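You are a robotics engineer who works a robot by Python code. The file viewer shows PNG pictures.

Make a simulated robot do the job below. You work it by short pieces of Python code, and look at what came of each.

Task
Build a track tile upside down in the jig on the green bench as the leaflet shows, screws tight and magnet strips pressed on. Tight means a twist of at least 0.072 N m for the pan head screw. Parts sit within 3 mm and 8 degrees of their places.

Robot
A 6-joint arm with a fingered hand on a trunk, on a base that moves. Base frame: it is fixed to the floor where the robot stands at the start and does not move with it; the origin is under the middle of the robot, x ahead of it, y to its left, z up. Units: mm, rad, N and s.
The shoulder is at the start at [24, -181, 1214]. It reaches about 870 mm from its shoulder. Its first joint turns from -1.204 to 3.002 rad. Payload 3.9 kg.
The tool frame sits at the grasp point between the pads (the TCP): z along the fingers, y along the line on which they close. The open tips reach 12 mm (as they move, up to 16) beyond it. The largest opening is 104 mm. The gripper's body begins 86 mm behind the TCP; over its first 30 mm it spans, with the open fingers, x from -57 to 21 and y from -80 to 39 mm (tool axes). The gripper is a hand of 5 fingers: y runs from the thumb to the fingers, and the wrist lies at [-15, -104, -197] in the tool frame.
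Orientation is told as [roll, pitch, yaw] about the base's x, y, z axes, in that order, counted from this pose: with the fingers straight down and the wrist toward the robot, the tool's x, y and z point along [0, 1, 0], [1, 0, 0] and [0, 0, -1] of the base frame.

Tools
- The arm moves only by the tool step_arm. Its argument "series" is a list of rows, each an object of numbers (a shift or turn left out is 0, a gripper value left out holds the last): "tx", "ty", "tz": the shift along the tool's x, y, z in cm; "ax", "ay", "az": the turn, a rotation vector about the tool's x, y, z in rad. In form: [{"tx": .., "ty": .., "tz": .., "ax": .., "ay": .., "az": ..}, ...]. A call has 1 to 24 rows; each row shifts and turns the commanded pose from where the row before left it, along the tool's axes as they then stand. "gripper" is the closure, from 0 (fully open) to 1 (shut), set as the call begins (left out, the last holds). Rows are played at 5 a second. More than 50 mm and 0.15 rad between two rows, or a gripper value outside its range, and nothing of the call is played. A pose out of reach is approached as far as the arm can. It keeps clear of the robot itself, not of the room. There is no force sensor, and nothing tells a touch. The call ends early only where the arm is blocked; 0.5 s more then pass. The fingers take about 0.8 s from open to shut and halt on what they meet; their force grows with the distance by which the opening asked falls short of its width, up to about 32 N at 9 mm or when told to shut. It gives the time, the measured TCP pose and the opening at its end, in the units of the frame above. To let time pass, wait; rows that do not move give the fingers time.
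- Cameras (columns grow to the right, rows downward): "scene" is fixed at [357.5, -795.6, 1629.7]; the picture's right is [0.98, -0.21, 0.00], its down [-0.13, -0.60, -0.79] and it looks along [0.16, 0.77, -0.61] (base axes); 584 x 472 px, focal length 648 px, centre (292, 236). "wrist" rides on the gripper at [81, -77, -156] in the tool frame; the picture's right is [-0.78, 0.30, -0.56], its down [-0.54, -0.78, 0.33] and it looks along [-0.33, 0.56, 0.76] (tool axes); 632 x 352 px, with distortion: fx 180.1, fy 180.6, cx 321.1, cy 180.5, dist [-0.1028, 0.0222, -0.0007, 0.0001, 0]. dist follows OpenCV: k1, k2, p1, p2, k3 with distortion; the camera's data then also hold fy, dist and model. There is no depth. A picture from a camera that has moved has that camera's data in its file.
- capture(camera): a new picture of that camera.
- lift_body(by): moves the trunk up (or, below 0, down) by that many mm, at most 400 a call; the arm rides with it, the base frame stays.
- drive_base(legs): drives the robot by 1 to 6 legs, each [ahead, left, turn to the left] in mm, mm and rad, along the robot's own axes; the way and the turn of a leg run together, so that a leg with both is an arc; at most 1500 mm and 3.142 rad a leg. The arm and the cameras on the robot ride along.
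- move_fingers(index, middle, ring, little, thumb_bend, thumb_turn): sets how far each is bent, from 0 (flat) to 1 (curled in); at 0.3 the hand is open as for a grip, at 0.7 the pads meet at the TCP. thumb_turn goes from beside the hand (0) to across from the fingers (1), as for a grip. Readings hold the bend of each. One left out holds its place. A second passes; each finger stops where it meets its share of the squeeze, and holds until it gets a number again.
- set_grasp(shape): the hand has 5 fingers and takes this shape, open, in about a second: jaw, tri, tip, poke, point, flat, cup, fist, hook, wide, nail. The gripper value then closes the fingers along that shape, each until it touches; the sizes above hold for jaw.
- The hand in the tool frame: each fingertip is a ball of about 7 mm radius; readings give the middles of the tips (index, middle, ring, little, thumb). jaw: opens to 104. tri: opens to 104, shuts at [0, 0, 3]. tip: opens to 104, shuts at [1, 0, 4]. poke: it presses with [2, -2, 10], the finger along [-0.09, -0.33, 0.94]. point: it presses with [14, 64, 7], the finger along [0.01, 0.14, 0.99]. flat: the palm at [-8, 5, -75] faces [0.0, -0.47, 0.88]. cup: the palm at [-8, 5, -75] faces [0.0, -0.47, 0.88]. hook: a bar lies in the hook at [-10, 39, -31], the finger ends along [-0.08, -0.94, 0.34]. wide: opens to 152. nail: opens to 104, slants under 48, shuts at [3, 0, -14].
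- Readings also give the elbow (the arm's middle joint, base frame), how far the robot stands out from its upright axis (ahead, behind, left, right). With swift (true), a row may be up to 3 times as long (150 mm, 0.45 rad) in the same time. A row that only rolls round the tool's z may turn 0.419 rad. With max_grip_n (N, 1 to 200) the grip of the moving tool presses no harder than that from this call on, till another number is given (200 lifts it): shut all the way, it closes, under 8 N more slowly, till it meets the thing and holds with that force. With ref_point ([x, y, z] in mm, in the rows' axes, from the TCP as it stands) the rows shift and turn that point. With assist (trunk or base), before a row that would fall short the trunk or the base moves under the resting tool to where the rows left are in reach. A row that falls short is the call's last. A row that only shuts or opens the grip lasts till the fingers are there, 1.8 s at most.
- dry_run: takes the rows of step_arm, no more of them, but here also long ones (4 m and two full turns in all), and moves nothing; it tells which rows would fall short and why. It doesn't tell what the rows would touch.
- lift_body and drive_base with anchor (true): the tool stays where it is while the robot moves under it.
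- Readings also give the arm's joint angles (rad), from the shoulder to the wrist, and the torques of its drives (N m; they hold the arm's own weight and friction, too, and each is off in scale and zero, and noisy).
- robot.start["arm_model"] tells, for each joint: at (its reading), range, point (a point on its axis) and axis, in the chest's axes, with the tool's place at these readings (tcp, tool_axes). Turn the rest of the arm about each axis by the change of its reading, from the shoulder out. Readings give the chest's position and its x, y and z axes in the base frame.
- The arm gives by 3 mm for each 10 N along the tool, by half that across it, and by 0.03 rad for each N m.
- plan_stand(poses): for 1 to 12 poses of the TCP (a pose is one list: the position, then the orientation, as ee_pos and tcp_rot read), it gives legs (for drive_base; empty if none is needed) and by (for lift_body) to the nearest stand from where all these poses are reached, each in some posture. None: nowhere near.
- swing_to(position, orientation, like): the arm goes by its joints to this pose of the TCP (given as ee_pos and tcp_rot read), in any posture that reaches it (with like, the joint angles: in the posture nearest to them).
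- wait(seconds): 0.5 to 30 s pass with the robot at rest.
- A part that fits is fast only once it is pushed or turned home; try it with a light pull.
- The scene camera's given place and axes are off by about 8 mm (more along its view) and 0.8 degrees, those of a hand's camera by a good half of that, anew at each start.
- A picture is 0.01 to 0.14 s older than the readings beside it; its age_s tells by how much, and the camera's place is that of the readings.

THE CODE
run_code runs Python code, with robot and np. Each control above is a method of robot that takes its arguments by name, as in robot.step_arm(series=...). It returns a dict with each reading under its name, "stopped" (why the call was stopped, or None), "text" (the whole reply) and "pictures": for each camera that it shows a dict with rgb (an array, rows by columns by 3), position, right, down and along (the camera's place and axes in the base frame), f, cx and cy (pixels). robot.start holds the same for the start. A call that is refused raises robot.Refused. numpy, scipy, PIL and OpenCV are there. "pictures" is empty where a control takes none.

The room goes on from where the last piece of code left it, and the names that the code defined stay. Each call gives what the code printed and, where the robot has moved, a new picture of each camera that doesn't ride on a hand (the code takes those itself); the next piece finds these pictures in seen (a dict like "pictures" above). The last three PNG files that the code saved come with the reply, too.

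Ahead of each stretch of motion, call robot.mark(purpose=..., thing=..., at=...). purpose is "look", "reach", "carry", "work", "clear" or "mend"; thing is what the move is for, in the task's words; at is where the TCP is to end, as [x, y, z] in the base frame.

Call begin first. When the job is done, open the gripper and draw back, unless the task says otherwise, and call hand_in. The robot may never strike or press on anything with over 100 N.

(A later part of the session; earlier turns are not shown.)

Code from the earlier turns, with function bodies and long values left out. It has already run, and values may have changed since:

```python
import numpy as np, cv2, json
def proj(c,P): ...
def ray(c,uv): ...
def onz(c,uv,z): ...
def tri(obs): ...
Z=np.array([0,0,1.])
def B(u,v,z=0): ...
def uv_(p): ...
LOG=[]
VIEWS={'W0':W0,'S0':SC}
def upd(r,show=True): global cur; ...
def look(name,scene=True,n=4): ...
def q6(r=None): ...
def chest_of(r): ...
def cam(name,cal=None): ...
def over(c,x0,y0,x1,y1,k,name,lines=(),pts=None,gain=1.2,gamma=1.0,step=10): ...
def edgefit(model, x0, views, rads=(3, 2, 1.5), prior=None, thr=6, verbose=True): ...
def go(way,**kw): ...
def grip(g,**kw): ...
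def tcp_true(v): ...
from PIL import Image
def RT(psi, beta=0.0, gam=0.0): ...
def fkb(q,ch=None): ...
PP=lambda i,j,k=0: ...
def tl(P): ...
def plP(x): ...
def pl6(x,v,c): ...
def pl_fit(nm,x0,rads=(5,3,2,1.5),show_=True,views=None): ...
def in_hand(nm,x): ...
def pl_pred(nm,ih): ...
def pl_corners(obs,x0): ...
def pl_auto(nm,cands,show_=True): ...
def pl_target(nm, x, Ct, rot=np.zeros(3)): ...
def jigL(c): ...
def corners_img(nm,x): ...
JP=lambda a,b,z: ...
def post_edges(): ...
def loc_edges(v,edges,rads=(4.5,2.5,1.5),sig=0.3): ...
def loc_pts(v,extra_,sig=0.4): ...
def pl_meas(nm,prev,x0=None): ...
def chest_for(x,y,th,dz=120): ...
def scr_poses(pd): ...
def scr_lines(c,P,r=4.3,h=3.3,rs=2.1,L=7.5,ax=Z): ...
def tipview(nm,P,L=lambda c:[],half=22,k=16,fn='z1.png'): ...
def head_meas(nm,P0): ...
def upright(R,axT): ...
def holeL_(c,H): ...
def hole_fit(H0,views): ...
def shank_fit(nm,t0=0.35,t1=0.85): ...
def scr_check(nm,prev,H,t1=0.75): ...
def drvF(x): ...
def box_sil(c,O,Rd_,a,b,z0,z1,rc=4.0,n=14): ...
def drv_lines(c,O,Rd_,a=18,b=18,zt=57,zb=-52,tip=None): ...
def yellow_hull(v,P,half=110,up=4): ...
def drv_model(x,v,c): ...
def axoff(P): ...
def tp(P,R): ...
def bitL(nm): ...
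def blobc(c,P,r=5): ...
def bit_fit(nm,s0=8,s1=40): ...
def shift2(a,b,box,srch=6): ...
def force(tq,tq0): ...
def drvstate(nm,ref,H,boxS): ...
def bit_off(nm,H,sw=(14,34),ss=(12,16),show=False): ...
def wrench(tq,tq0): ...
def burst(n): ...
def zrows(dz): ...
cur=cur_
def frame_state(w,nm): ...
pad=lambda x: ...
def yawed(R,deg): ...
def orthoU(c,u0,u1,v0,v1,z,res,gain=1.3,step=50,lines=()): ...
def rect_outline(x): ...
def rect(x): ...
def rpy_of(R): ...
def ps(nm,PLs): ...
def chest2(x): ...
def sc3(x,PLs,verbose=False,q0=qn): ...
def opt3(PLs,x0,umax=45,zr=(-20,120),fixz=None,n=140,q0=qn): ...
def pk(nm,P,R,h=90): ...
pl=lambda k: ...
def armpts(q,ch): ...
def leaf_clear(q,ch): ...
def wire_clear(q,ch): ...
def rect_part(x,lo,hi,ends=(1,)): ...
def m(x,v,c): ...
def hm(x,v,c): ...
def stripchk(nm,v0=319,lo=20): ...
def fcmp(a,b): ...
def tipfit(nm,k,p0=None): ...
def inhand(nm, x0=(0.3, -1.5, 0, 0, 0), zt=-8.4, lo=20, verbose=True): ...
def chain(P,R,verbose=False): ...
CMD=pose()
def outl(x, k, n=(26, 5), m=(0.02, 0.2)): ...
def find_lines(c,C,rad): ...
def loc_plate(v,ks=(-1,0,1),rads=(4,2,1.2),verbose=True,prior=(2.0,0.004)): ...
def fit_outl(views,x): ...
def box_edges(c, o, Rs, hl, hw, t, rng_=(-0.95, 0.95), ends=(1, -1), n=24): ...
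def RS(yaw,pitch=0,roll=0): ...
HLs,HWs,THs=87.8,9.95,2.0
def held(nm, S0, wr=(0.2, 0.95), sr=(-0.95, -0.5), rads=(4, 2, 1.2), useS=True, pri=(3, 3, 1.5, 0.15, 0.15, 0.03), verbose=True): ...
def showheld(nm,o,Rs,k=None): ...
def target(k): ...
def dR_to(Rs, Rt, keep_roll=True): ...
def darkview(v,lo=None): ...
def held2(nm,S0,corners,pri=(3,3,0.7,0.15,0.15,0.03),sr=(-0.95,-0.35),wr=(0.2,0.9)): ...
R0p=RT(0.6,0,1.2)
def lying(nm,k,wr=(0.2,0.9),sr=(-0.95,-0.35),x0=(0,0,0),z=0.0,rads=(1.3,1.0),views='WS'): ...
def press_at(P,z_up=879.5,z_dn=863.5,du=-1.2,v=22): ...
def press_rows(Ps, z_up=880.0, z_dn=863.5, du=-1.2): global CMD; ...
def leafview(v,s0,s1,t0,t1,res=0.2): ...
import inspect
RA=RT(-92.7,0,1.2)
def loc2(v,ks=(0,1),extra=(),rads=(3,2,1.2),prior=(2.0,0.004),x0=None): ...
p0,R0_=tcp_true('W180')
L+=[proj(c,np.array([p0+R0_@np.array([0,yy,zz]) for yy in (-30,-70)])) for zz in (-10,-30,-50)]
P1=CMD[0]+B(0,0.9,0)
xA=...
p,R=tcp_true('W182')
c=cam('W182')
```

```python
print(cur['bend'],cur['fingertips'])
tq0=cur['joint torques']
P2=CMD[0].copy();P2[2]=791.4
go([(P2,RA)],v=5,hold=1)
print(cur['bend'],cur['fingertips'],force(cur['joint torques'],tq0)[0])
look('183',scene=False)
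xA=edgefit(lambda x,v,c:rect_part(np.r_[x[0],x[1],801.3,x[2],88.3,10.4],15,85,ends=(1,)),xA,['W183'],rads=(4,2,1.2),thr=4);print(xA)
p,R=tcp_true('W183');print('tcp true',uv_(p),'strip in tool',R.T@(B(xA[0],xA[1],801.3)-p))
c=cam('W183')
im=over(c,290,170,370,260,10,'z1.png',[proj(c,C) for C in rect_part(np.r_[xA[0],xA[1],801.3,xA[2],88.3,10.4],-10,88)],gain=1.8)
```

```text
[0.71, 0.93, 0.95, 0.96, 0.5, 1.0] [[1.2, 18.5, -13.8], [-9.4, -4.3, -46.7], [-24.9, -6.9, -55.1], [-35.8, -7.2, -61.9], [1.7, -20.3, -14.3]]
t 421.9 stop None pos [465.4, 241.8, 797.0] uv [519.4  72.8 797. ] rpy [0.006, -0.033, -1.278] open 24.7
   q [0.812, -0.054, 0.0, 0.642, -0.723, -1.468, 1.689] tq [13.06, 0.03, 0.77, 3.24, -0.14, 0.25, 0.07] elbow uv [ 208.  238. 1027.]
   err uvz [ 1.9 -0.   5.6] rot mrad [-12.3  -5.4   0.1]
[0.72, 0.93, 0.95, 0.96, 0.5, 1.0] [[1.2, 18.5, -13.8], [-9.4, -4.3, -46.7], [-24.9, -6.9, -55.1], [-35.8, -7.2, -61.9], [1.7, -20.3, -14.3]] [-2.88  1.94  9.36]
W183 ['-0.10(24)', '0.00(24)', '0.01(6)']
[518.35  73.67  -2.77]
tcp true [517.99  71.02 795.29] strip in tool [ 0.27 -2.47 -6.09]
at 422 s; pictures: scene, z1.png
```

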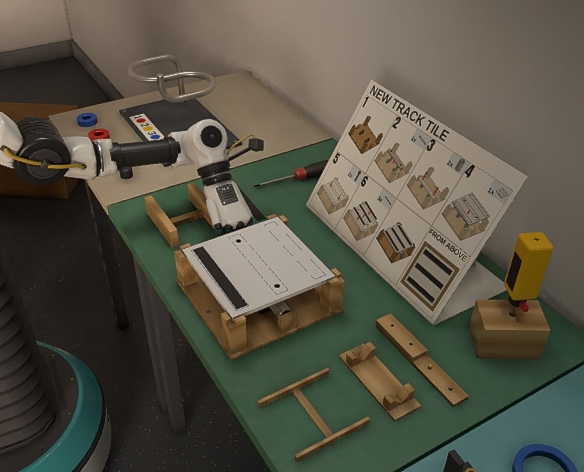

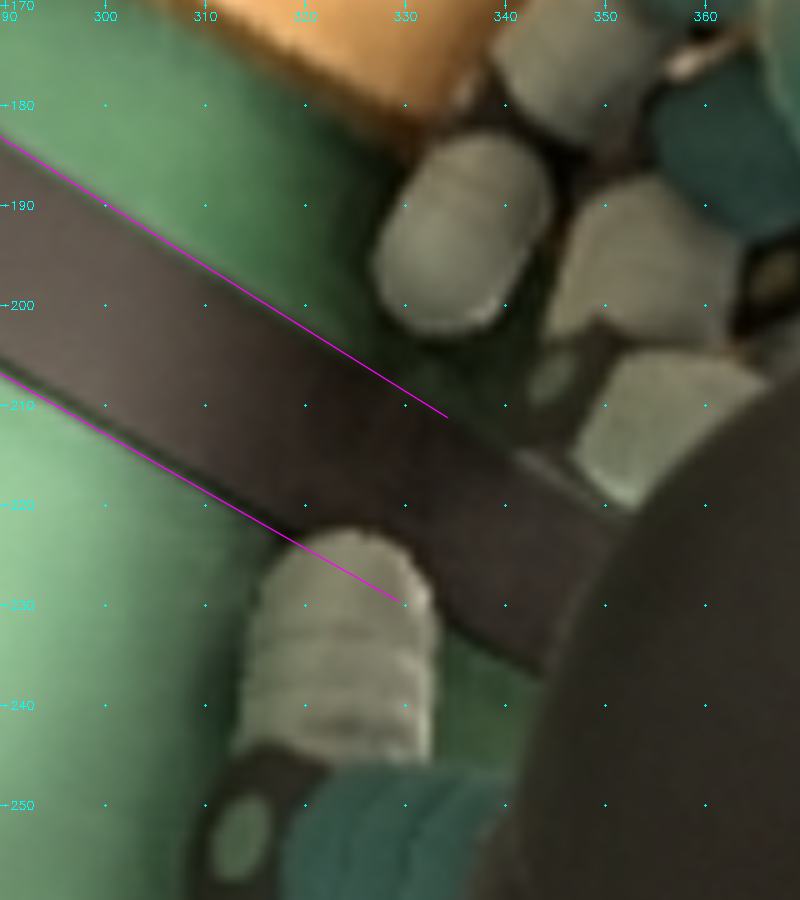

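```python
for k,v in VIEWS.items():
    if k[0]=='W' and 'read' in v and v['read'].get('shape')=='nail' and v['read']['ee_pos'][2]<803 and v['read']['time']>300:
        r=v['read'];p,R=tcp_true(k)
        print(k,r['time'],uv_(np.array(r['ee_pos'])).round(1),'true',uv_(p).round(1),r['tcp_rot'],r['opening'],r['fingertips'][0],r['fingertips'][4],r['joint torques'])
```

```text
W146 355.1 [792.1 309.9 792.9] true [788.6 309.  793.4] [0.004, -0.003, -1.219] 31.7 [2.2, 22.9, -14.6] [1.9, -23.0, -15.2] [12.67, 13.7, 0.81, 3.39, -1.34, -0.32, 0.1]
W147 355.9 [790.7 310.1 793.1] true [790.2 309.4 792.4] [0.002, -0.006, -1.22] 21.7 [4.1, 15.2, -13.4] [1.8, -17.6, -15.3] [12.71, 11.74, 0.86, 4.05, -1.09, -0.16, 0.13]
W150 359.3 [792.3 317.1 792.1] true [789.3 317.8 792.9] [0.004, -0.045, -1.234] 27.1 [1.4, 21.4, -14.1] [2.1, -20.7, -16.1] [10.79, 10.18, 0.67, 2.44, -0.13, -0.11, 0.09]
W151 360.1 [791.7 319.4 792.9] true [789.  316.3 792.6] [0.006, -0.043, -1.233] 17.3 [2.5, 13.6, -14.1] [1.5, -17.5, -16.3] [10.26, 10.52, 0.86, 2.3, -0.36, -0.11, 0.12]
W154 364.0 [792.4 320.5 793.2] true [790.2 319.8 794.5] [0.004, -0.043, -1.232] 24.5 [2.2, 19.4, -13.3] [1.2, -19.5, -15.7] [12.53, 12.25, 0.99, 3.04, -1.15, -0.13, 0.09]
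W155 366.8 [790.9 320.2 792.8] true [790.4 319.1 794.3] [0.004, -0.045, -1.231] 16.5 [3.3, 15.2, -13.7] [1.8, -15.3, -15.9] [12.94, 10.75, 0.88, 3.34, -0.98, -0.11, 0.17]
W158 370.5 [790.7 317.7 792.2] true [789.9 318.1 792.6] [0.004, -0.022, -1.235] 24.4 [2.0, 18.9, -13.6] [1.2, -19.8, -15.5] [12.38, 9.79, 0.93, 3.04, -0.8, 0.17, 0.17]
W159 372.3 [791.3 317.8 792.4] true [790.8 317.8 793. ] [0.006, -0.023, -1.232] 15.9 [2.9, 15.5, -14.3] [2.0, -15.5, -15.0] [11.06, 9.81, 0.96, 2.51, -0.19, -0.11, 0.08]
W160 372.9 [791.9 318.7 793.3] true [790.1 318.9 792.8] [0.005, -0.023, -1.232] 14.9 [3.6, 15.1, -12.8] [2.0, -15.5, -15.0] [14.1, 11.25, 1.03, 4.1, -1.58, -0.36, 0.12]
W161 373.7 [790.5 319.5 798.7] true [788.1 318.4 800. ] [0.0, -0.02, -1.233] 13.5 [3.4, 13.9, -12.7] [2.0, -15.1, -15.1] [14.59, 14.5, 0.69, 4.29, -2.05, -0.28, 0.18]
W182 420.6 [518.5  75.  800.8] true [515.2  73.5 799.4] [-0.001, -0.018, -1.275] 24.7 [1.2, 18.5, -13.8] [1.7, -20.3, -14.3] [17.11, -0.21, 0.82, 5.34, -1.89, -0.17, 0.12]
W183 421.9 [519.4  72.8 797. ] true [518.   71.  795.3] [0.006, -0.033, -1.278] 24.7 [1.2, 18.5, -13.8] [1.7, -20.3, -14.3] [13.06, 0.03, 0.77, 3.24, -0.14, 0.25, 0.07]
at 422 s; pictures: none, as the robot has not moved
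```

```python
def Jat(pt):
    q=q6();ch=chest_of(cur);J=[];p0,R0=fkb(q,ch)[:2]
    for i in range(6):
        d=np.zeros(6);d[i]=1e-4;p1,R1=fkb(q+d,ch)[:2];J.append(((p1+R1@pt)-(p0+R0@pt))/1e-4/1000)
    return np.array(J)
dt=(np.array(cur['joint torques'])-np.array(tq0))[[0,1,3,4,5,6]];print(dt)
for nm,pt in dict(thumb=(2,-20,-7),index=(2,18,-7),idxDIP=(5,35,-20),mid=(-10,38,-40),ring=(-26,35,-45),little=(-41,28,-50),back=(0,40,-85),thstand=(-10,-55,-45)).items():
    J=Jat(np.array(pt,float));F,res=np.linalg.lstsq(J,-dt,rcond=None)[:2]
    print(nm,uv_(F).round(1),'resid',(J@F+dt).round(2))
look('184')
c=cam('W184');im=over(c,300,90,440,230,7,'z1.png',[],gain=1.5)
c=cam('S184');im=over(c,195,165,285,245,11,'z2.png',[],gain=1.3)
```

```text
[-4.05  0.24 -2.1   1.75  0.42 -0.05]
thumb [-3.1  1.7  9.6] resid [ 0.04  0.14  0.22  0.73 -0.15 -0.12]
index [-2.6  2.1  9.1] resid [ 0.03  0.09  0.2   0.51 -0.13 -0.02]
idxDIP [-2.5  2.3  8.9] resid [ 0.01  0.06  0.21  0.4  -0.1   0.04]
mid [-2.   2.3  8.8] resid [ 0.02  0.05  0.16  0.36 -0.1   0.01]
ring [-1.6  2.2  8.7] resid [ 0.06  0.06  0.1   0.37 -0.11 -0.06]
little [-1.2  2.   8.7] resid [ 0.09  0.06  0.05  0.41 -0.13 -0.13]
back [-2.4  2.5  8.6] resid [-0.03  0.02  0.23  0.31 -0.01  0.12]
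thstand [-3.6  1.4  9.9] resid [ 0.03  0.15  0.24  0.95 -0.12 -0.21]
at 422 s; pictures: z1.png, z2.png
```

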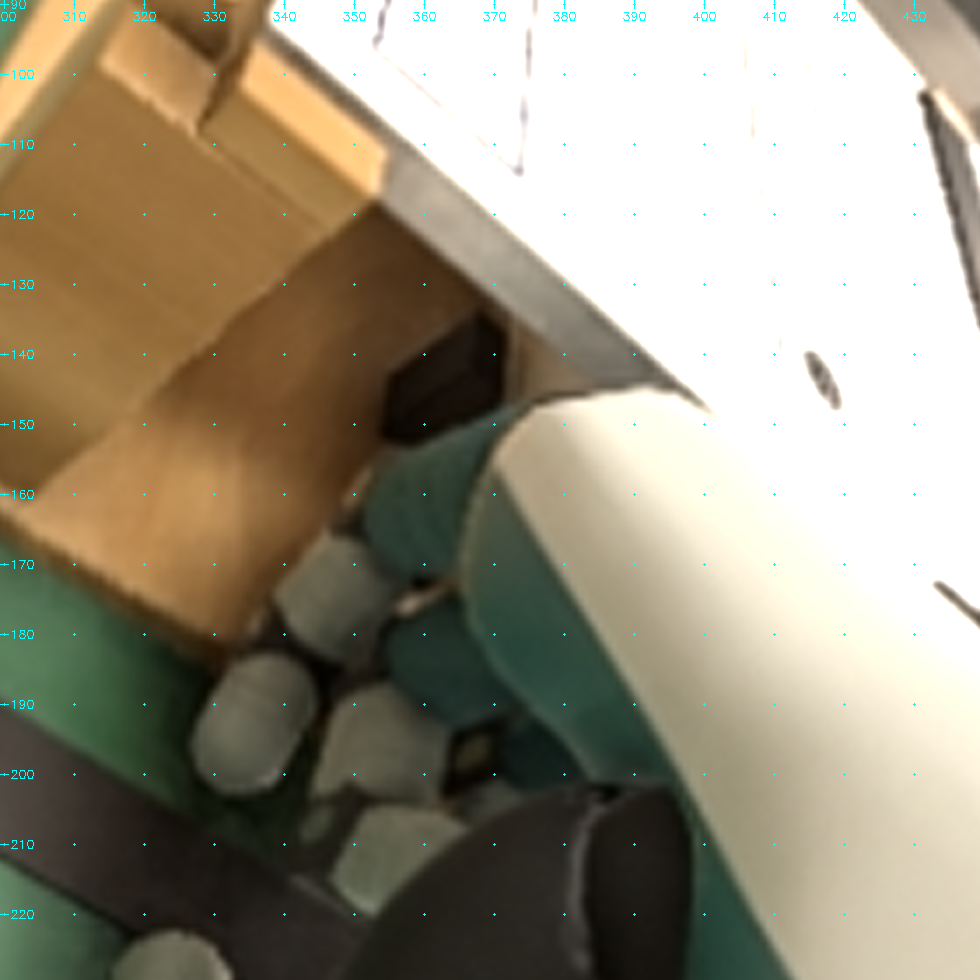

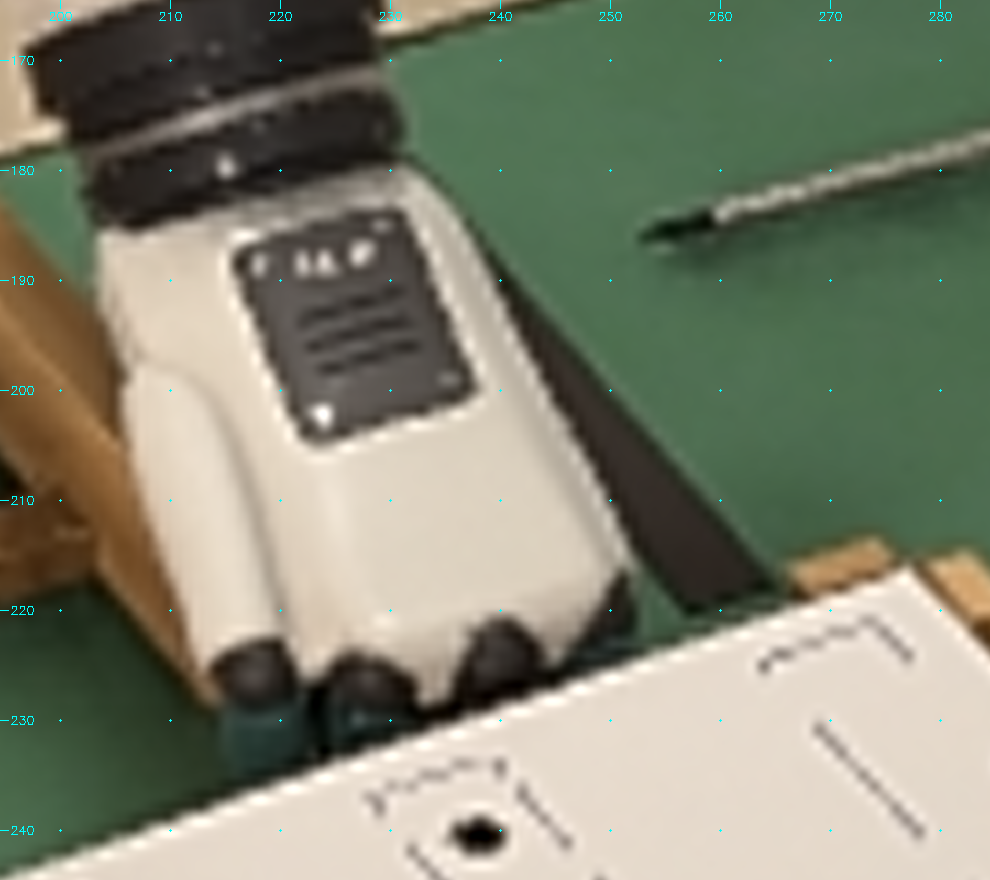

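```python
c=cam('W184');p,R=tcp_true('W184')
print('tip px',proj(c,p+R@np.array([1.2,18.5,-13.8])),'thumb',proj(c,p+R@np.array([1.7,-20.3,-14.3])))
for nm,px in dict(tip=(333,196),DIP=(341,183),PIP=(354,166),MCP=(378,158),midDIP=(349,207),midPIP=(360,187)).items():
    d=R.T@ray(c,px);o=R.T@(c['position']-p)
    print(nm,[(o+d*(xx-o[0])/d[0]).round(1) for xx in ((8,4,0) if nm[:3]!='mid' else (-8,-12))])
# jig base corner by two wrist views
c1=cam('W181')
im=over(c,255,130,325,180,14,'z1.png',[],gain=1.3)
im=over(c1,230,165,300,215,14,'z2.png',[],gain=1.3)
```

```text
tip px [[333.61 195.51]] thumb [[322.49 230.58]]
tip [array([  8. ,  10.3, -24.7]), array([  4. ,  14.9, -17.8]), array([  0. ,  19.6, -10.8])]
DIP [array([  8. ,  22.7, -31.9]), array([  4. ,  28.1, -25.3]), array([  0. ,  33.4, -18.8])]
PIP [array([  8. ,  37.2, -45.6]), array([  4. ,  43.3, -39.8]), array([  0. ,  49.4, -34. ])]
MCP [array([  8. ,  30.1, -75.1]), array([  4. ,  35.9, -70.9]), array([  0. ,  41.6, -66.7])]
midDIP [array([ -8. ,   5.5, -31.3]), array([-12. ,   9.2, -25.9])]
midPIP [array([ -8. ,  25. , -40.7]), array([-12. ,  29.5, -35.7])]
at 422 s; pictures: z1.png, z2.png
```

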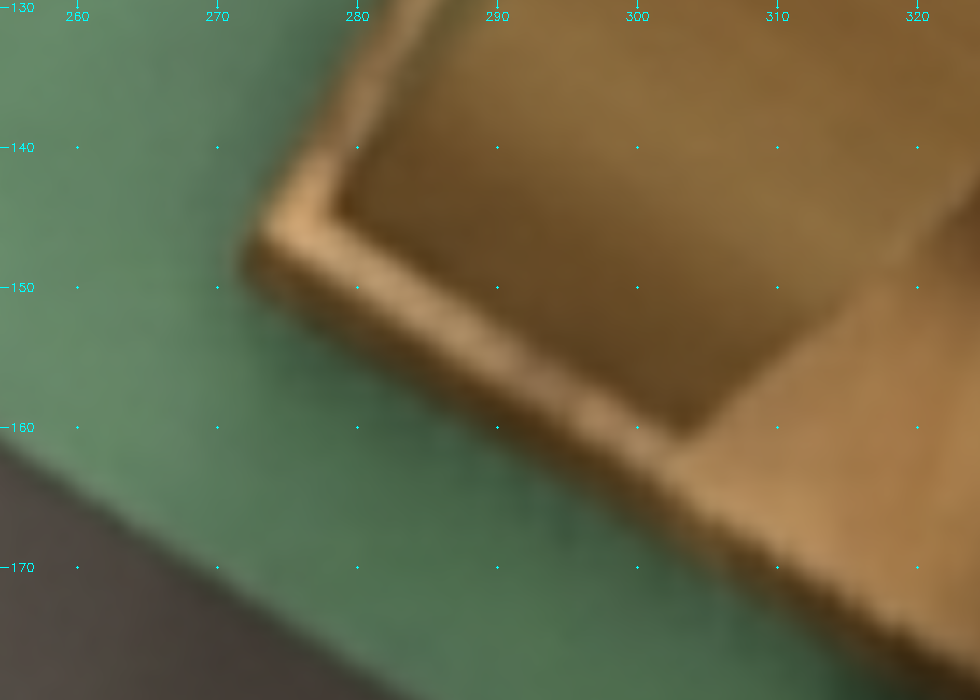

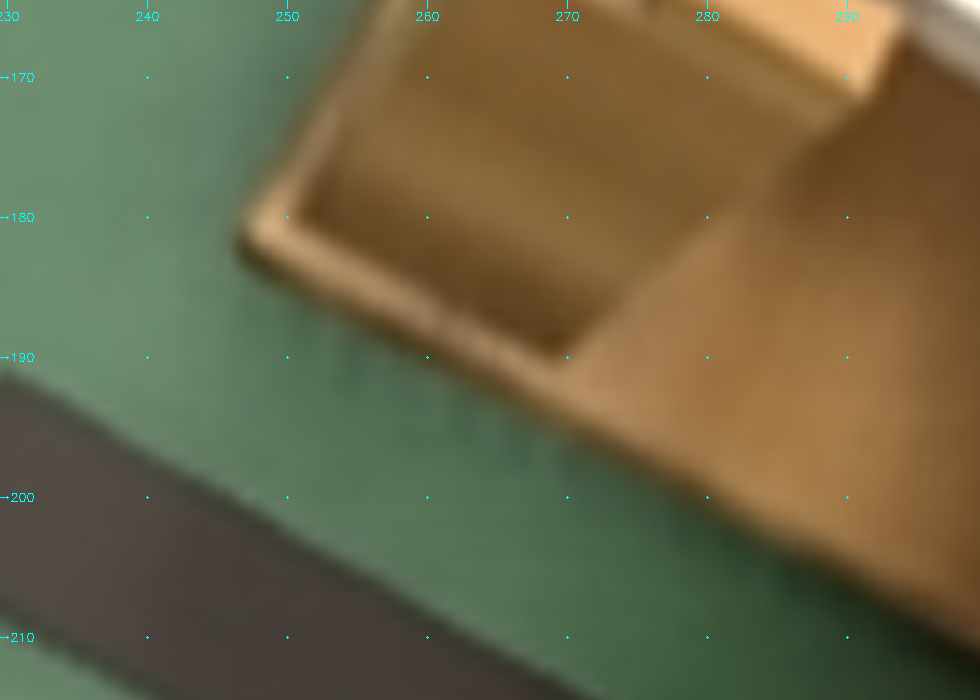

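```python
c=cam('W184')
for pb,pt in [((290,160.3),(290,157.3)),((310,172.7),(310,169.3))]:
    Pb=onz(c,pb,800.5);print(uv_(Pb).round(1),[uv_(onz(c,pt,z)).round(1) for z in (805,807,809)])
def onbench(nm,x0,lo=15,hi=85):
    def m(x,v,c): return box_edges(c,B(x[0],x[1],x[2]),RS(x[3]),HLs,HWs,THs,(0.2,0.95),(1,))
    x=edgefit(m,x0,['W'+nm],rads=(3,2,1.2,1.2),thr=4)
    p,R=tcp_true('W'+nm);print(nm,'strip',x.round(2),'tool',(R.T@(B(*x[:3])-p)).round(2),'tcp',uv_(p).round(1));return x
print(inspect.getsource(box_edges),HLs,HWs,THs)
for nm in ('182','183','184'): onbench(nm,[518.3,73.7,800.5,-2.77])
for nm in ('154','158','159'):
    p,R=tcp_true('W'+nm);o=uv_(p+R@np.array([2,-1.3,-7]));onbench(nm,[o[0],o[1],800.5,np.degrees(np.arctan2(uv_(R[:,0])[1],uv_(R[:,0])[0]))])
```

```text
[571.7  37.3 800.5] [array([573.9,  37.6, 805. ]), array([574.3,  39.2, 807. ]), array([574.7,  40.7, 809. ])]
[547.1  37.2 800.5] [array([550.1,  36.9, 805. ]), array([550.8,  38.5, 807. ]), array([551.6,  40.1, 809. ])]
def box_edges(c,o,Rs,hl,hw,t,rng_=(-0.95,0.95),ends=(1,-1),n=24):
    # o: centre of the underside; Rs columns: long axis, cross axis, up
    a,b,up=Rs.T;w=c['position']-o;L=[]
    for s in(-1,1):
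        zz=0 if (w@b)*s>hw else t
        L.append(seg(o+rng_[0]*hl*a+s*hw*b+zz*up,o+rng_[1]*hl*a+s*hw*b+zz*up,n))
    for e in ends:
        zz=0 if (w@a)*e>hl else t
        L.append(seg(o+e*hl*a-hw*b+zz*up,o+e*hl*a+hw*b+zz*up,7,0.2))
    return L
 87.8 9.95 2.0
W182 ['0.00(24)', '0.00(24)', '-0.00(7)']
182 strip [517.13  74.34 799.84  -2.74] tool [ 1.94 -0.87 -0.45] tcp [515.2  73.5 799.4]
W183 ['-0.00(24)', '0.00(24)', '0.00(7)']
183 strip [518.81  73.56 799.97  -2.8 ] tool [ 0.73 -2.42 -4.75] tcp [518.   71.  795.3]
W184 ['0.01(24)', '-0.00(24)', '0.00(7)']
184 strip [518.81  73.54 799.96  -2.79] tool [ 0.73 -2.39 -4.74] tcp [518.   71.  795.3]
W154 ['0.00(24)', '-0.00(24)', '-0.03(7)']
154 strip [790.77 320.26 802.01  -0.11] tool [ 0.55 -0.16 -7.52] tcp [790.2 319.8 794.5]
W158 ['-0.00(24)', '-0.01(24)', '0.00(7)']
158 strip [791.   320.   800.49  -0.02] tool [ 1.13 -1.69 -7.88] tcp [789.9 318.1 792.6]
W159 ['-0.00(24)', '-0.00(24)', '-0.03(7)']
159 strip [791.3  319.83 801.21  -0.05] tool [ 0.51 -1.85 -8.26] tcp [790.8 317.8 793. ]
at 422 s; pictures: none, as the robot has not moved
```

```python
def crop(nm,x0,y0,x1,y1,k):
    a=VIEWS[nm]['rgb'].astype(np.float32)[y0:y1,x0:x1].mean(2);a=np.log(a+4);a=(a-a.mean())/a.std()
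    return cv2.resize(a,None,fx=k,fy=k,interpolation=cv2.INTER_CUBIC)
a,b=crop('W182',300,130,420,290,6),crop('W184',300,130,420,290,6)
im=np.clip(np.stack([a,b,b],2)*55+128,0,255).astype(np.uint8);Image.fromarray(im).save('z1.png')
c=cam('W184')
for px in [(355,143),(368,134),(372,147),(357,152),(375,137)]:
    print(px,[uv_(onz(c,px,z)).round(0) for z in (805,820,835,850)])
im=over(c,240,230,420,352,6,'z2.png',[],gain=1.3)
print([ (l['time'],l['bend']) for l in LOG[-4:]])
```

```text
(355, 143) [array([501., -45., 805.]), array([512., -24., 820.]), array([523.,  -3., 835.]), array([533.,  17., 850.])]
(368, 134) [array([479., -84., 805.]), array([493., -59., 820.]), array([506., -34., 835.]), array([519.,  -9., 850.])]
(372, 147) [array([468., -63., 805.]), array([483., -41., 820.]), array([497., -18., 835.]), array([511.,   5., 850.])]
(357, 152) [array([495., -32., 805.]), array([506., -12., 820.]), array([518.,   7., 835.]), array([529.,  26., 850.])]
(375, 137) [array([464., -91., 805.]), array([479., -65., 820.]), array([494., -39., 835.]), array([508., -14., 850.])]
[(414.8, [0.71, 0.93, 0.95, 0.96, 0.5, 1.0]), (418.1, [0.71, 0.93, 0.95, 0.96, 0.5, 1.0]), (420.6, [0.71, 0.93, 0.95, 0.96, 0.5, 1.0]), (421.9, [0.72, 0.93, 0.95, 0.96, 0.5, 1.0])]
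at 422 s; pictures: z1.png, z2.png
```

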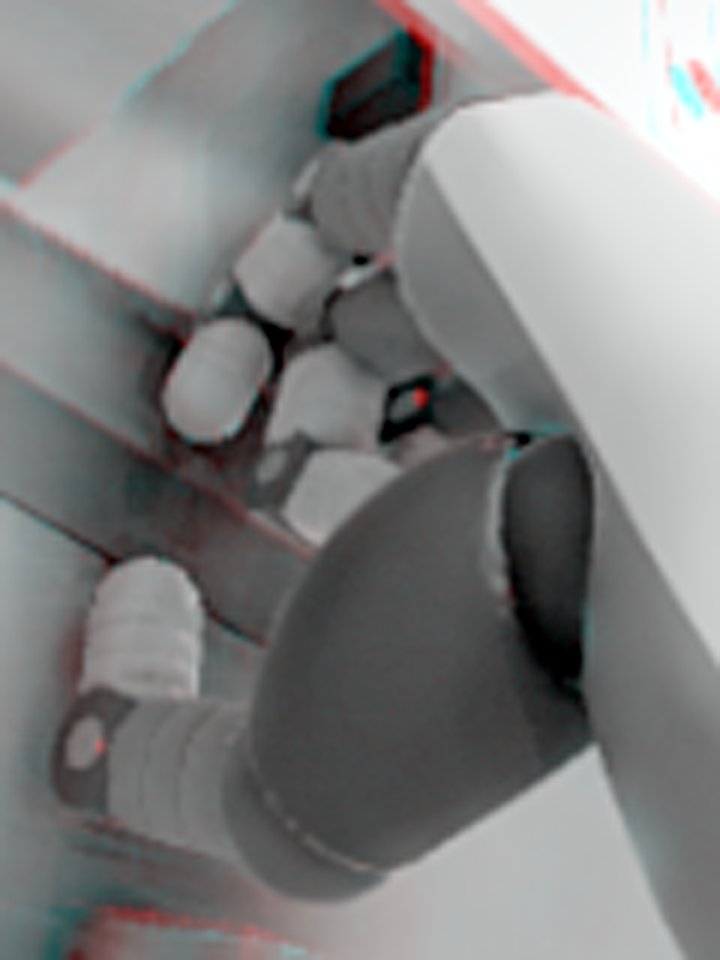

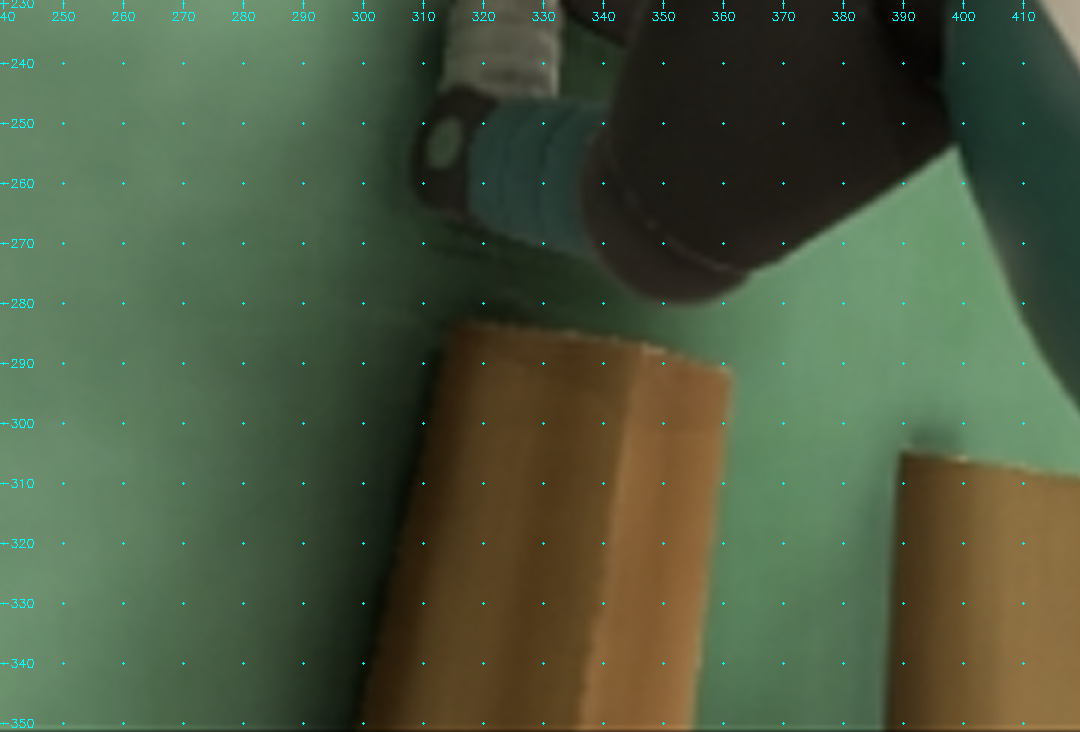

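```python
c0,c1,c=cam('W180'),cam('W181'),cam('W184');p,R=tcp_true('W184')
for a,b in [((245.5,124),(337,213)),((257.5,109.5),(326,207))]:
    P,e=tri([(c0,a),(c1,b)]);print(uv_(P).round(1),np.round(e,1),'tool',(R.T@(P-p)).round(1))
o=R.T@(c['position']-p)
for nm,px,xs in [('ringPIP',(367.5,196.5),(-16,-19,-22)),('midDIP',(344.5,207.5),(-1,-3,-5)),('thumbIP',(314,254),(12,10,8))]:
    d=R.T@ray(c,px);print(nm,[(o+d*(xx-o[0])/d[0]).round(1) for xx in xs])
# plate edge in tool frame
for pt in (B(480,22.5,881.2),B(510,23,881.2)): print('plate edge tool',(R.T@(pt-p)).round(1))
# knuckles by two scene views
s1=cam('S181');p1,R1=tcp_true('W181')
im1=over(s1,205,165,265,220,12,None,[],gain=1.3)
s0=cam('S180');im0=over(s0,200,230,260,285,12,None,[],gain=1.3)
Image.fromarray(np.concatenate([im1,im0],1)).save('z1.png')
im=over(c,320,140,400,225,11,'z2.png',[],gain=2.2)
```

```text
[464.8  32.6 843.2] [[0.7 0.1]
 [0.  0.5]] tool [-51.   42.5 -46.8]
[488.9  34.1 848.3] [[-0.8 -0.1]
 [ 0.  -0.7]] tool [-26.9  40.  -51.9]
ringPIP [array([-16. ,  17.9, -44.3]), array([-19. ,  20.7, -41. ]), array([-22. ,  23.6, -37.7])]
midDIP [array([ -1. ,   0.3, -34.5]), array([ -3. ,   2.1, -31.6]), array([ -5. ,   4. , -28.8])]
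thumbIP [array([ 12. , -46.1, -30.6]), array([ 10. , -45.2, -27.1]), array([  8. , -44.4, -23.5])]
plate edge tool [-35.1  53.1 -84.4]
plate edge tool [ -5.2  51.2 -84.3]
at 422 s; pictures: z1.png, z2.png
```

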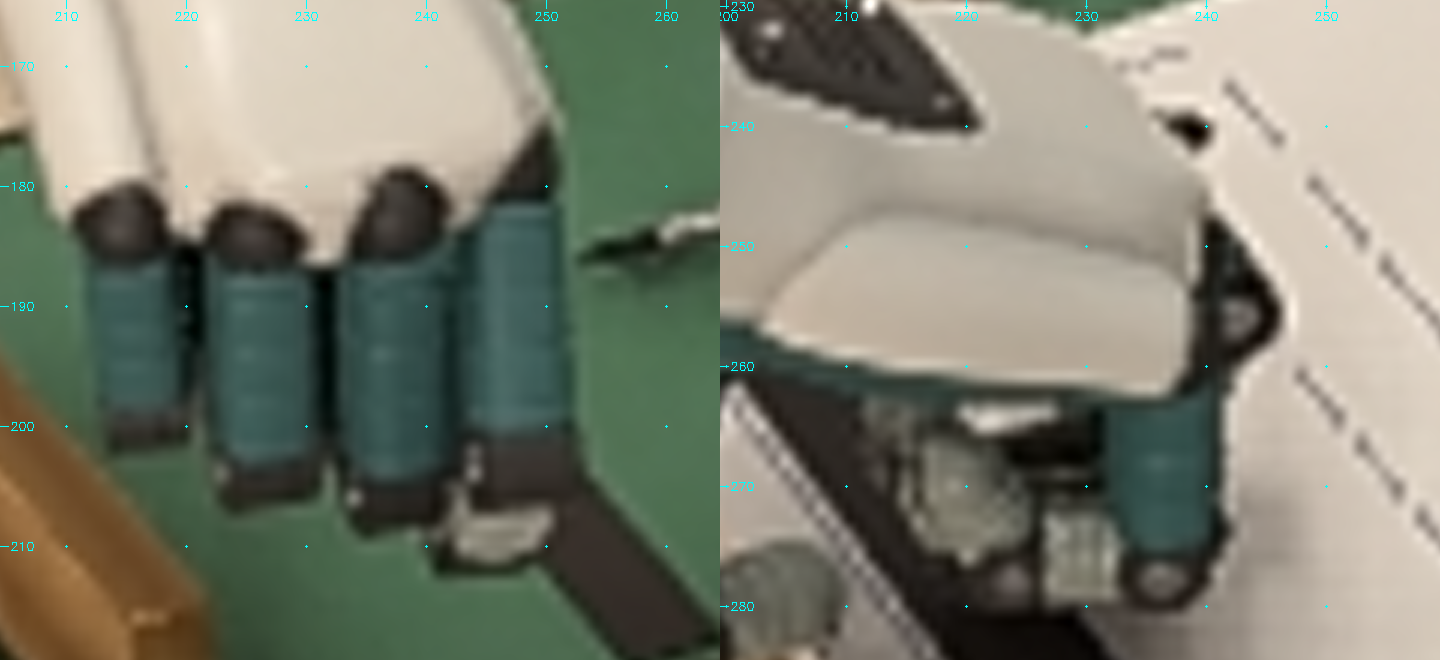

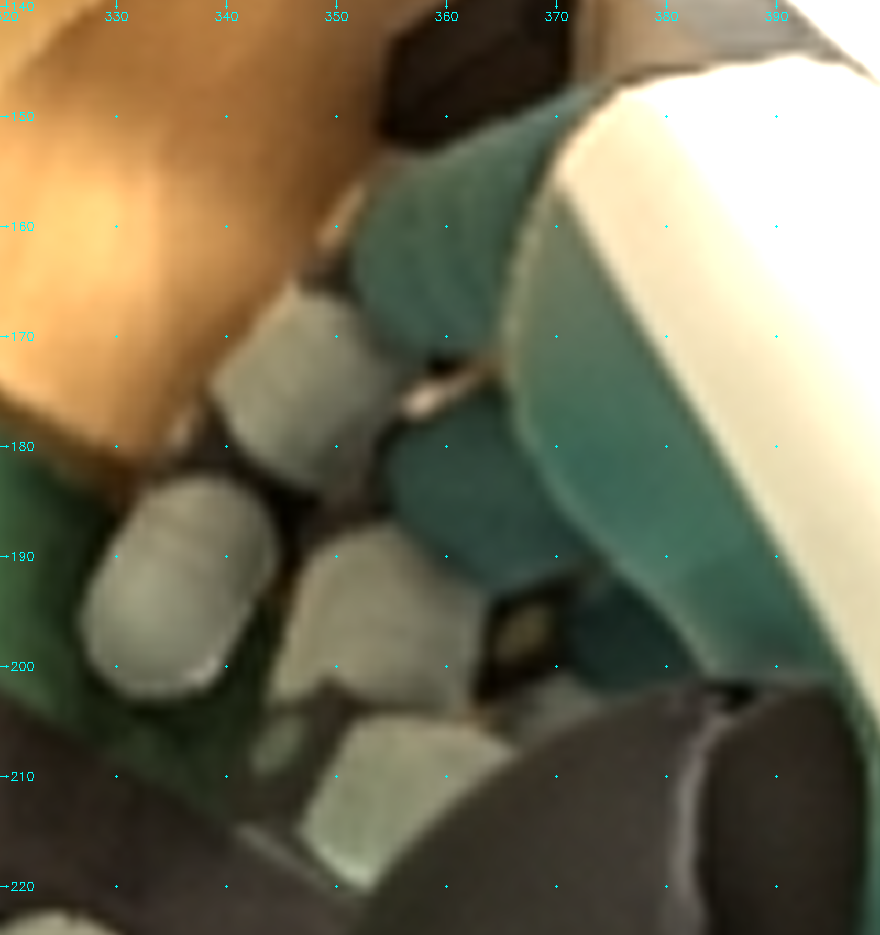

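```python
P2=CMD[0].copy();P2[2]=0
robot.mark(purpose='mend',thing='magnet strip',at=[float(x) for x in P2+B(0,6.5,792)])
go([(P2+B(0,1,795.5),RA),(P2+B(0,4.5,794.5),RA),(P2+B(0,6.5,792),RA)],v=3,blend=1,hold=1)
print(cur['bend'],cur['fingertips'],force(cur['joint torques'],tq0)[0])
look('185',scene=False)
xs=onbench('185',[518.8,75.5,800,-2.8])
c=cam('W185')
im=over(c,290,170,370,300,8,'z1.png',[proj(c,C) for C in box_edges(c,B(*xs[:3]),RS(xs[3]),HLs,HWs,THs,(-0.2,0.95),(1,))],gain=1.8)
```

```text
t 423.6 stop None pos [461.8, 248.1, 793.8] uv [518.1  79.9 793.8] rpy [0.001, -0.023, -1.276] open 24.7
   q [0.808, -0.063, 0.0, 0.646, -0.721, -1.471, 1.693] tq [15.46, 1.71, 0.85, 4.5, -1.13, 0.07, 0.16] elbow uv [ 205.  240. 1027.]
   err uvz [0.6 0.6 1.8] rot mrad [-2.1 -0.9  1.9]
[0.72, 0.93, 0.95, 0.96, 0.5, 1.0] [[1.2, 18.5, -13.8], [-9.4, -4.3, -46.7], [-24.9, -6.9, -55.1], [-35.8, -7.2, -61.9], [1.7, -20.3, -14.3]] [-2.2   3.56  4.81]
W185 ['0.01(24)', '0.00(24)', '-0.00(7)']
185 strip [517.82  77.04 800.15  -2.78] tool [ 1.14  2.32 -7.46] tcp [516.8  79.2 792.6]
at 424 s; pictures: scene, z1.png
```

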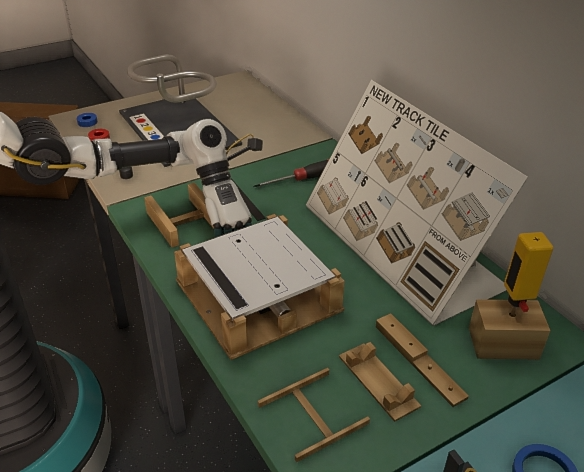

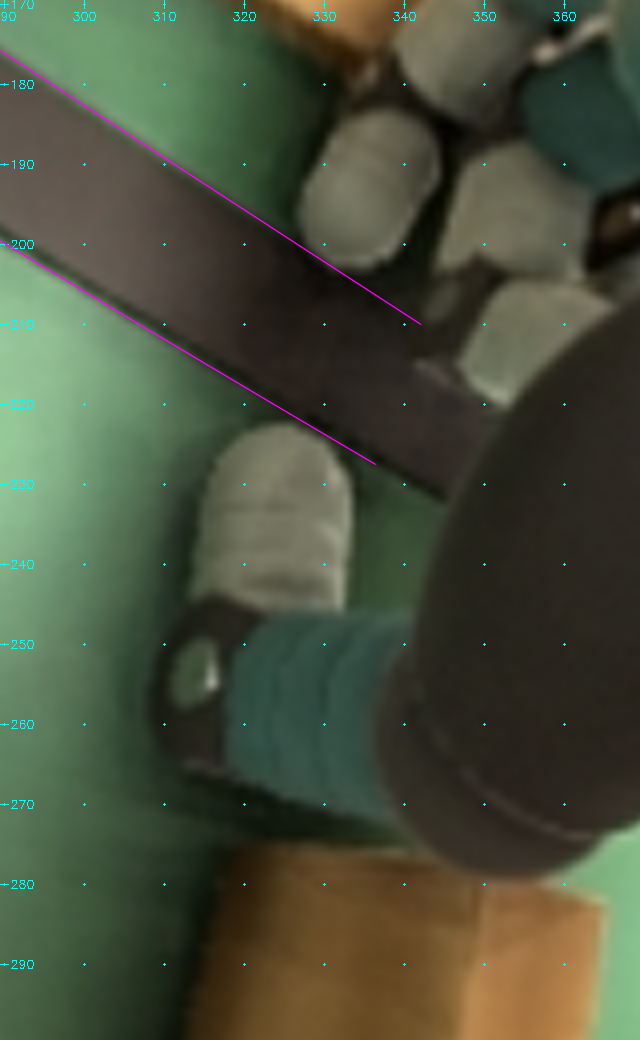

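```python
robot.mark(purpose='reach',thing='magnet strip',at=[float(x) for x in CMD[0]-1*Z])
go([(CMD[0]+B(0,-0.5,-1.2),RA)],v=3,n=1)
grip(1.0,max_grip_n=16,n=6)
look('186',scene=False)
xs=onbench('186',[517.8,80,800,-2.8])
c=cam('W186')
im=over(c,290,170,370,260,10,'z1.png',[proj(c,C) for C in box_edges(c,B(*xs[:3]),RS(xs[3]),HLs,HWs,THs,(-0.2,0.95),(1,))],gain=1.8)
```

```text
t 424.3 stop None pos [461.8, 247.6, 793.8] uv [517.9  79.4 793.8] rpy [0.002, -0.023, -1.274] open 23.5
   q [0.806, -0.063, 0.0, 0.648, -0.721, -1.47, 1.691] tq [14.51, 2.22, 0.82, 3.47, -0.89, -0.11, 0.11] elbow uv [ 209.  242. 1027.]
   err uvz [0.4 0.6 3. ] rot mrad [-2.1 -1.9  4. ]
t 426.0 stop None pos [461.7, 246.2, 793.4] uv [517.4  78.1 793.4] rpy [0.004, -0.022, -1.278] open 15.4
   q [0.812, -0.059, 0.0, 0.641, -0.717, -1.468, 1.693] tq [15.16, -0.76, 0.87, 3.8, -0.5, 0.58, 0.13] elbow uv [ 210.  238. 1027.]
   tips [[2.4, 15.1, -14.3], [-9.4, -3.8, -54.7], [-25.5, -6.4, -63.1], [-35.6, -6.4, -69.3], [2.9, -16.2, -15.5]] [0.73, 0.99, 1.0, 1.0, 0.5, 1.0]
W186 ['0.00(24)', '-0.00(24)', '0.00(7)']
186 strip [518.76  78.78 800.03  -3.11] tool [ 1.68 -1.52 -7.92] tcp [517.   77.2 792.1]
at 426 s; pictures: scene, z1.png
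```

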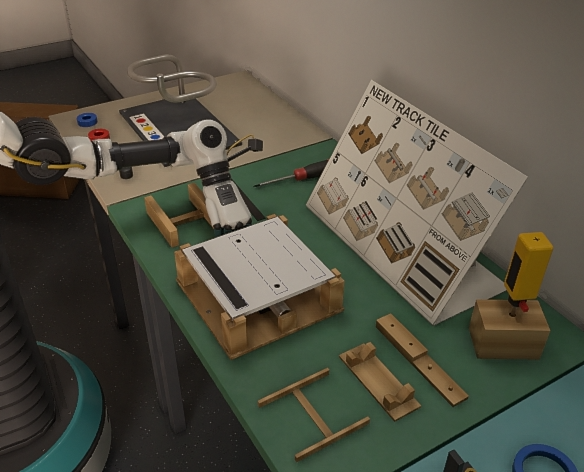

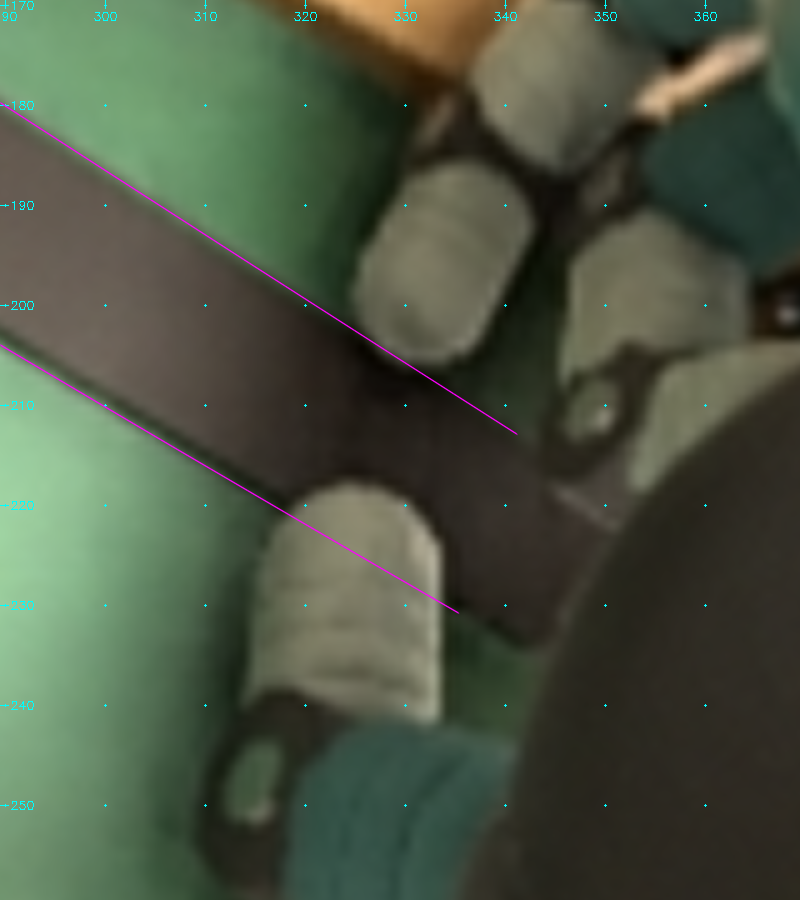

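```python
robot.mark(purpose='carry',thing='magnet strip',at=[float(x) for x in target(0)[0]-8*Z])
dz=[2,2,3,3,4]
upd(robot.step_arm(series=zrows(dz)));CMD=(CMD[0]+sum(dz)*Z,CMD[1])
look('187',scene=False)
o,Rs,St=held('187',(np.array([1.6,-1.6,-7.8]),np.diag([1.,-1,-1])),useS=False)
c=cam('W187')
im=over(c,220,130,370,260,6,'z1.png',[proj(c,C) for C in box_edges(c,o,Rs,HLs,HWs,THs,(-0.2,0.95),(1,))],gain=1.5)
```

```text
t 427.4 stop None pos [462.8, 247.6, 803.2] uv [518.9  79.1 803.2] rpy [0.0, -0.02, -1.276] open 13.6
   q [0.798, -0.063, 0.0, 0.707, -0.714, -1.51, 1.656] tq [17.31, 0.39, 0.72, 5.57, -2.05, -0.13, 0.11] elbow uv [ 205.  240. 1022.]
W187 ['-0.00(24)', '-0.01(24)', '0.01(7)']
tool [ 1.96 -1.2  -6.66] world [518.8   78.91 810.19] yaw,pitch,roll [-3.04  0.95  5.76]
at 427 s; pictures: scene, z1.png
```

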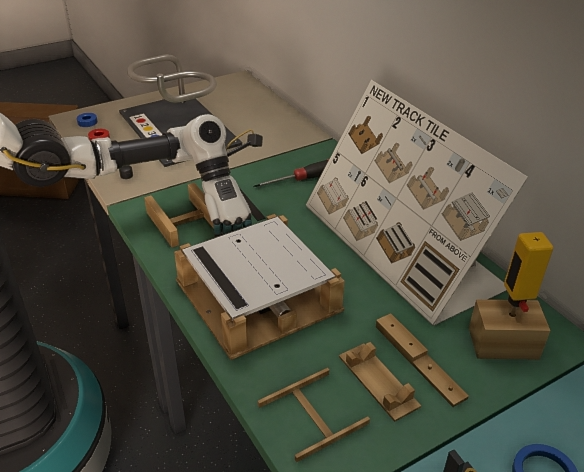

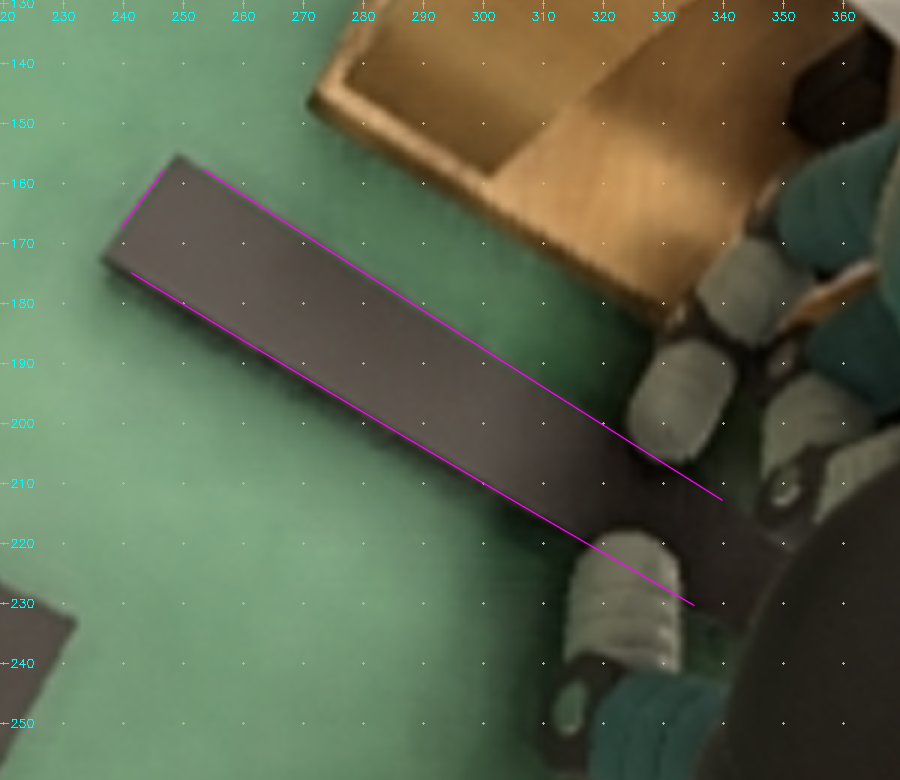

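```python
T,RTg=target(0);print(uv_(T))
Ph=T-R0p@np.array([1.9,-1.4,-7.3])+11*Z
P0=CMD[0]
way=[(P0+B(0,4,30),RA),(P0+B(0,4,98),RA),(B(505,35,912),RT(-68,0,1.2)),(Ph+B(3,12,24),RT(-4,0,1.2)),(Ph+6*Z,R0p),(Ph,R0p)]
go(way,v=25,w=0.11,blend=12,dry=True)
```

```text
[480.02 -77.6  881.2 ]
[518.  80. 816.] [ 0.8  -0.06  0.74 -0.71 -1.54  1.63] e0.0 sv63 elbow [ 206.  243. 1023.]
[518.  83. 840.] [ 0.8  -0.06  0.82 -0.71 -1.6   1.59] e0.0 sv70 elbow [ 206.  245. 1023.]
[518.  83. 863.] [ 0.8  -0.07  0.88 -0.71 -1.65  1.54] e0.0 sv75 elbow [ 207.  245. 1025.]
[518.  83. 886.] [ 0.82 -0.07  0.93 -0.72 -1.7   1.5 ] e0.0 sv79 elbow [ 210.  245. 1028.]
[517.  79. 903.] [ 0.82 -0.06  0.99 -0.72 -1.72  1.44] e0.0 sv84 elbow [ 210.  243. 1028.]
[514.  68. 906.] [ 0.78 -0.04  1.08 -0.69 -1.69  1.31] e0.0 sv91 elbow [ 201.  236. 1017.]
[511.  57. 908.] [ 0.74 -0.01  1.17 -0.65 -1.66  1.2 ] e0.0 sv97 elbow [ 191.  227. 1008.]
[508.  45. 910.] [ 0.7   0.03  1.24 -0.59 -1.62  1.09] e0.0 sv102 elbow [ 182.  216. 1000.]
[505.  34. 912.] [ 0.67  0.06  1.31 -0.53 -1.59  0.98] e0.0 sv105 elbow [174. 204. 993.]
[503.  25. 912.] [ 0.64  0.1   1.36 -0.45 -1.56  0.88] e0.0 sv106 elbow [165. 192. 988.]
[501.  15. 911.] [ 0.62  0.14  1.41 -0.37 -1.53  0.79] e0.0 sv105 elbow [157. 179. 984.]
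[499.   6. 911.] [ 0.59  0.19  1.44 -0.27 -1.5   0.7 ] e0.0 sv104 elbow [148. 164. 981.]
[497.  -3. 911.] [ 0.57  0.24  1.48 -0.17 -1.47  0.61] e0.0 sv103 elbow [140. 148. 980.]
[495. -13. 911.] [ 0.55  0.29  1.5  -0.06 -1.45  0.52] e0.0 sv101 elbow [131. 132. 981.]
[494. -22. 910.] [ 0.54  0.35  1.52  0.05 -1.42  0.43] e0.0 sv99 elbow [123. 115. 983.]
[492. -32. 910.] [ 0.52  0.41  1.52  0.17 -1.39  0.35] e0.0 sv97 elbow [115.  98. 987.]
[490. -41. 910.] [ 0.51  0.46  1.52  0.28 -1.36  0.25] e0.0 sv95 elbow [108.  81. 992.]
[488. -50. 909.] [ 0.51  0.52  1.51  0.4  -1.33  0.15] e0.0 sv92 elbow [103.  66. 999.]
[486. -60. 909.] [ 0.52  0.57  1.48  0.52 -1.31  0.04] e0.0 sv88 elbow [  99.   52. 1008.]
[484. -70. 904.] [ 0.52  0.61  1.43  0.64 -1.28 -0.09] e0.0 sv84 elbow [  97.   40. 1016.]
[482. -79. 892.] [ 0.53  0.63  1.38  0.7  -1.25 -0.19] e0.0 sv80 elbow [  95.   36. 1019.]
[482. -79. 885.] [ 0.52  0.62  1.36  0.71 -1.23 -0.2 ] e0.0 sv80 elbow [  95.   37. 1018.]
22 every row is in reach
fingertips at the last pose, as now bent (base frame): [[493.0, 94.0, 897.0], [481.0, 78.0, 943.0], [484.0, 61.0, 949.0], [487.0, 49.0, 954.0], [465.0, 84.0, 899.0]]
at 427 s; pictures: scene
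```

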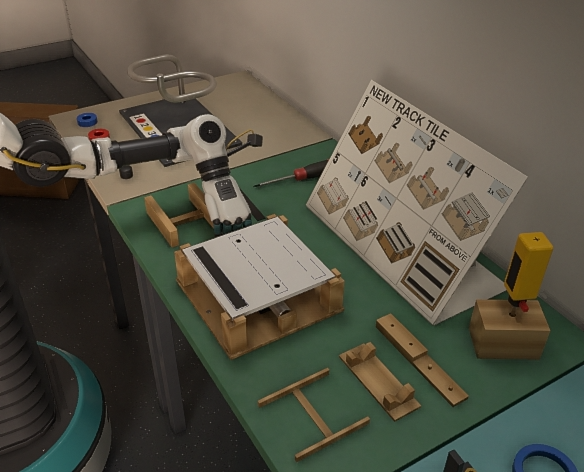

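```python
way=[(P0+B(0,2,26),RA),(P0+B(0,3,98),RA),(B(505,35,912),RT(-68,0,1.2)),(Ph+B(3,12,24),RT(-4,0,1.2)),(Ph+6*Z,R0p),(Ph,R0p)]
go(way,v=25,w=0.11,blend=12,hold=1)
look('188')
loc_plate('W188',ks=(1,))
o,Rs,St=held('188',(np.array([1.9,-1.4,-7.3]),np.diag([1.,-1,-1])))
showheld('188',o,Rs)
Image.fromarray(VIEWS['W188']['rgb'].astype(np.uint8)).resize((1264,704),Image.BICUBIC).save('z2.png')
```

```text
t 432.6 stop None pos [480.9, 86.4, 885.3] uv [482.2 -78.9 885.3] rpy [-0.002, -0.016, 0.351] open 13.5
   q [0.522, 0.611, 0.0, 1.382, 0.684, -1.246, -0.192] tq [14.12, 14.34, 0.88, 4.82, -0.85, 0.58, 0.14] elbow uv [  96.   40. 1017.]
   err uvz [0.6 0.6 0.4] rot mrad [-2.1  4.9  0.5]
W188 dv [-0.63  0.16 -0.07] [ 0.25 -0.21  0.03] ['-0.00(14)', '-0.00(5)', '0.00(16)', 'nan(0)']
W188 ['0.00(24)', '-0.01(24)', '-0.00(7)']
S188 ['0.01(14)', '-0.08(13)', '-0.02(6)']
tool [ 3.17 -2.33 -7.55] world [480.37 -76.13 892.32] yaw,pitch,roll [91.08  2.3   2.23]
at 433 s; pictures: scene, z1.png, z2.png
```

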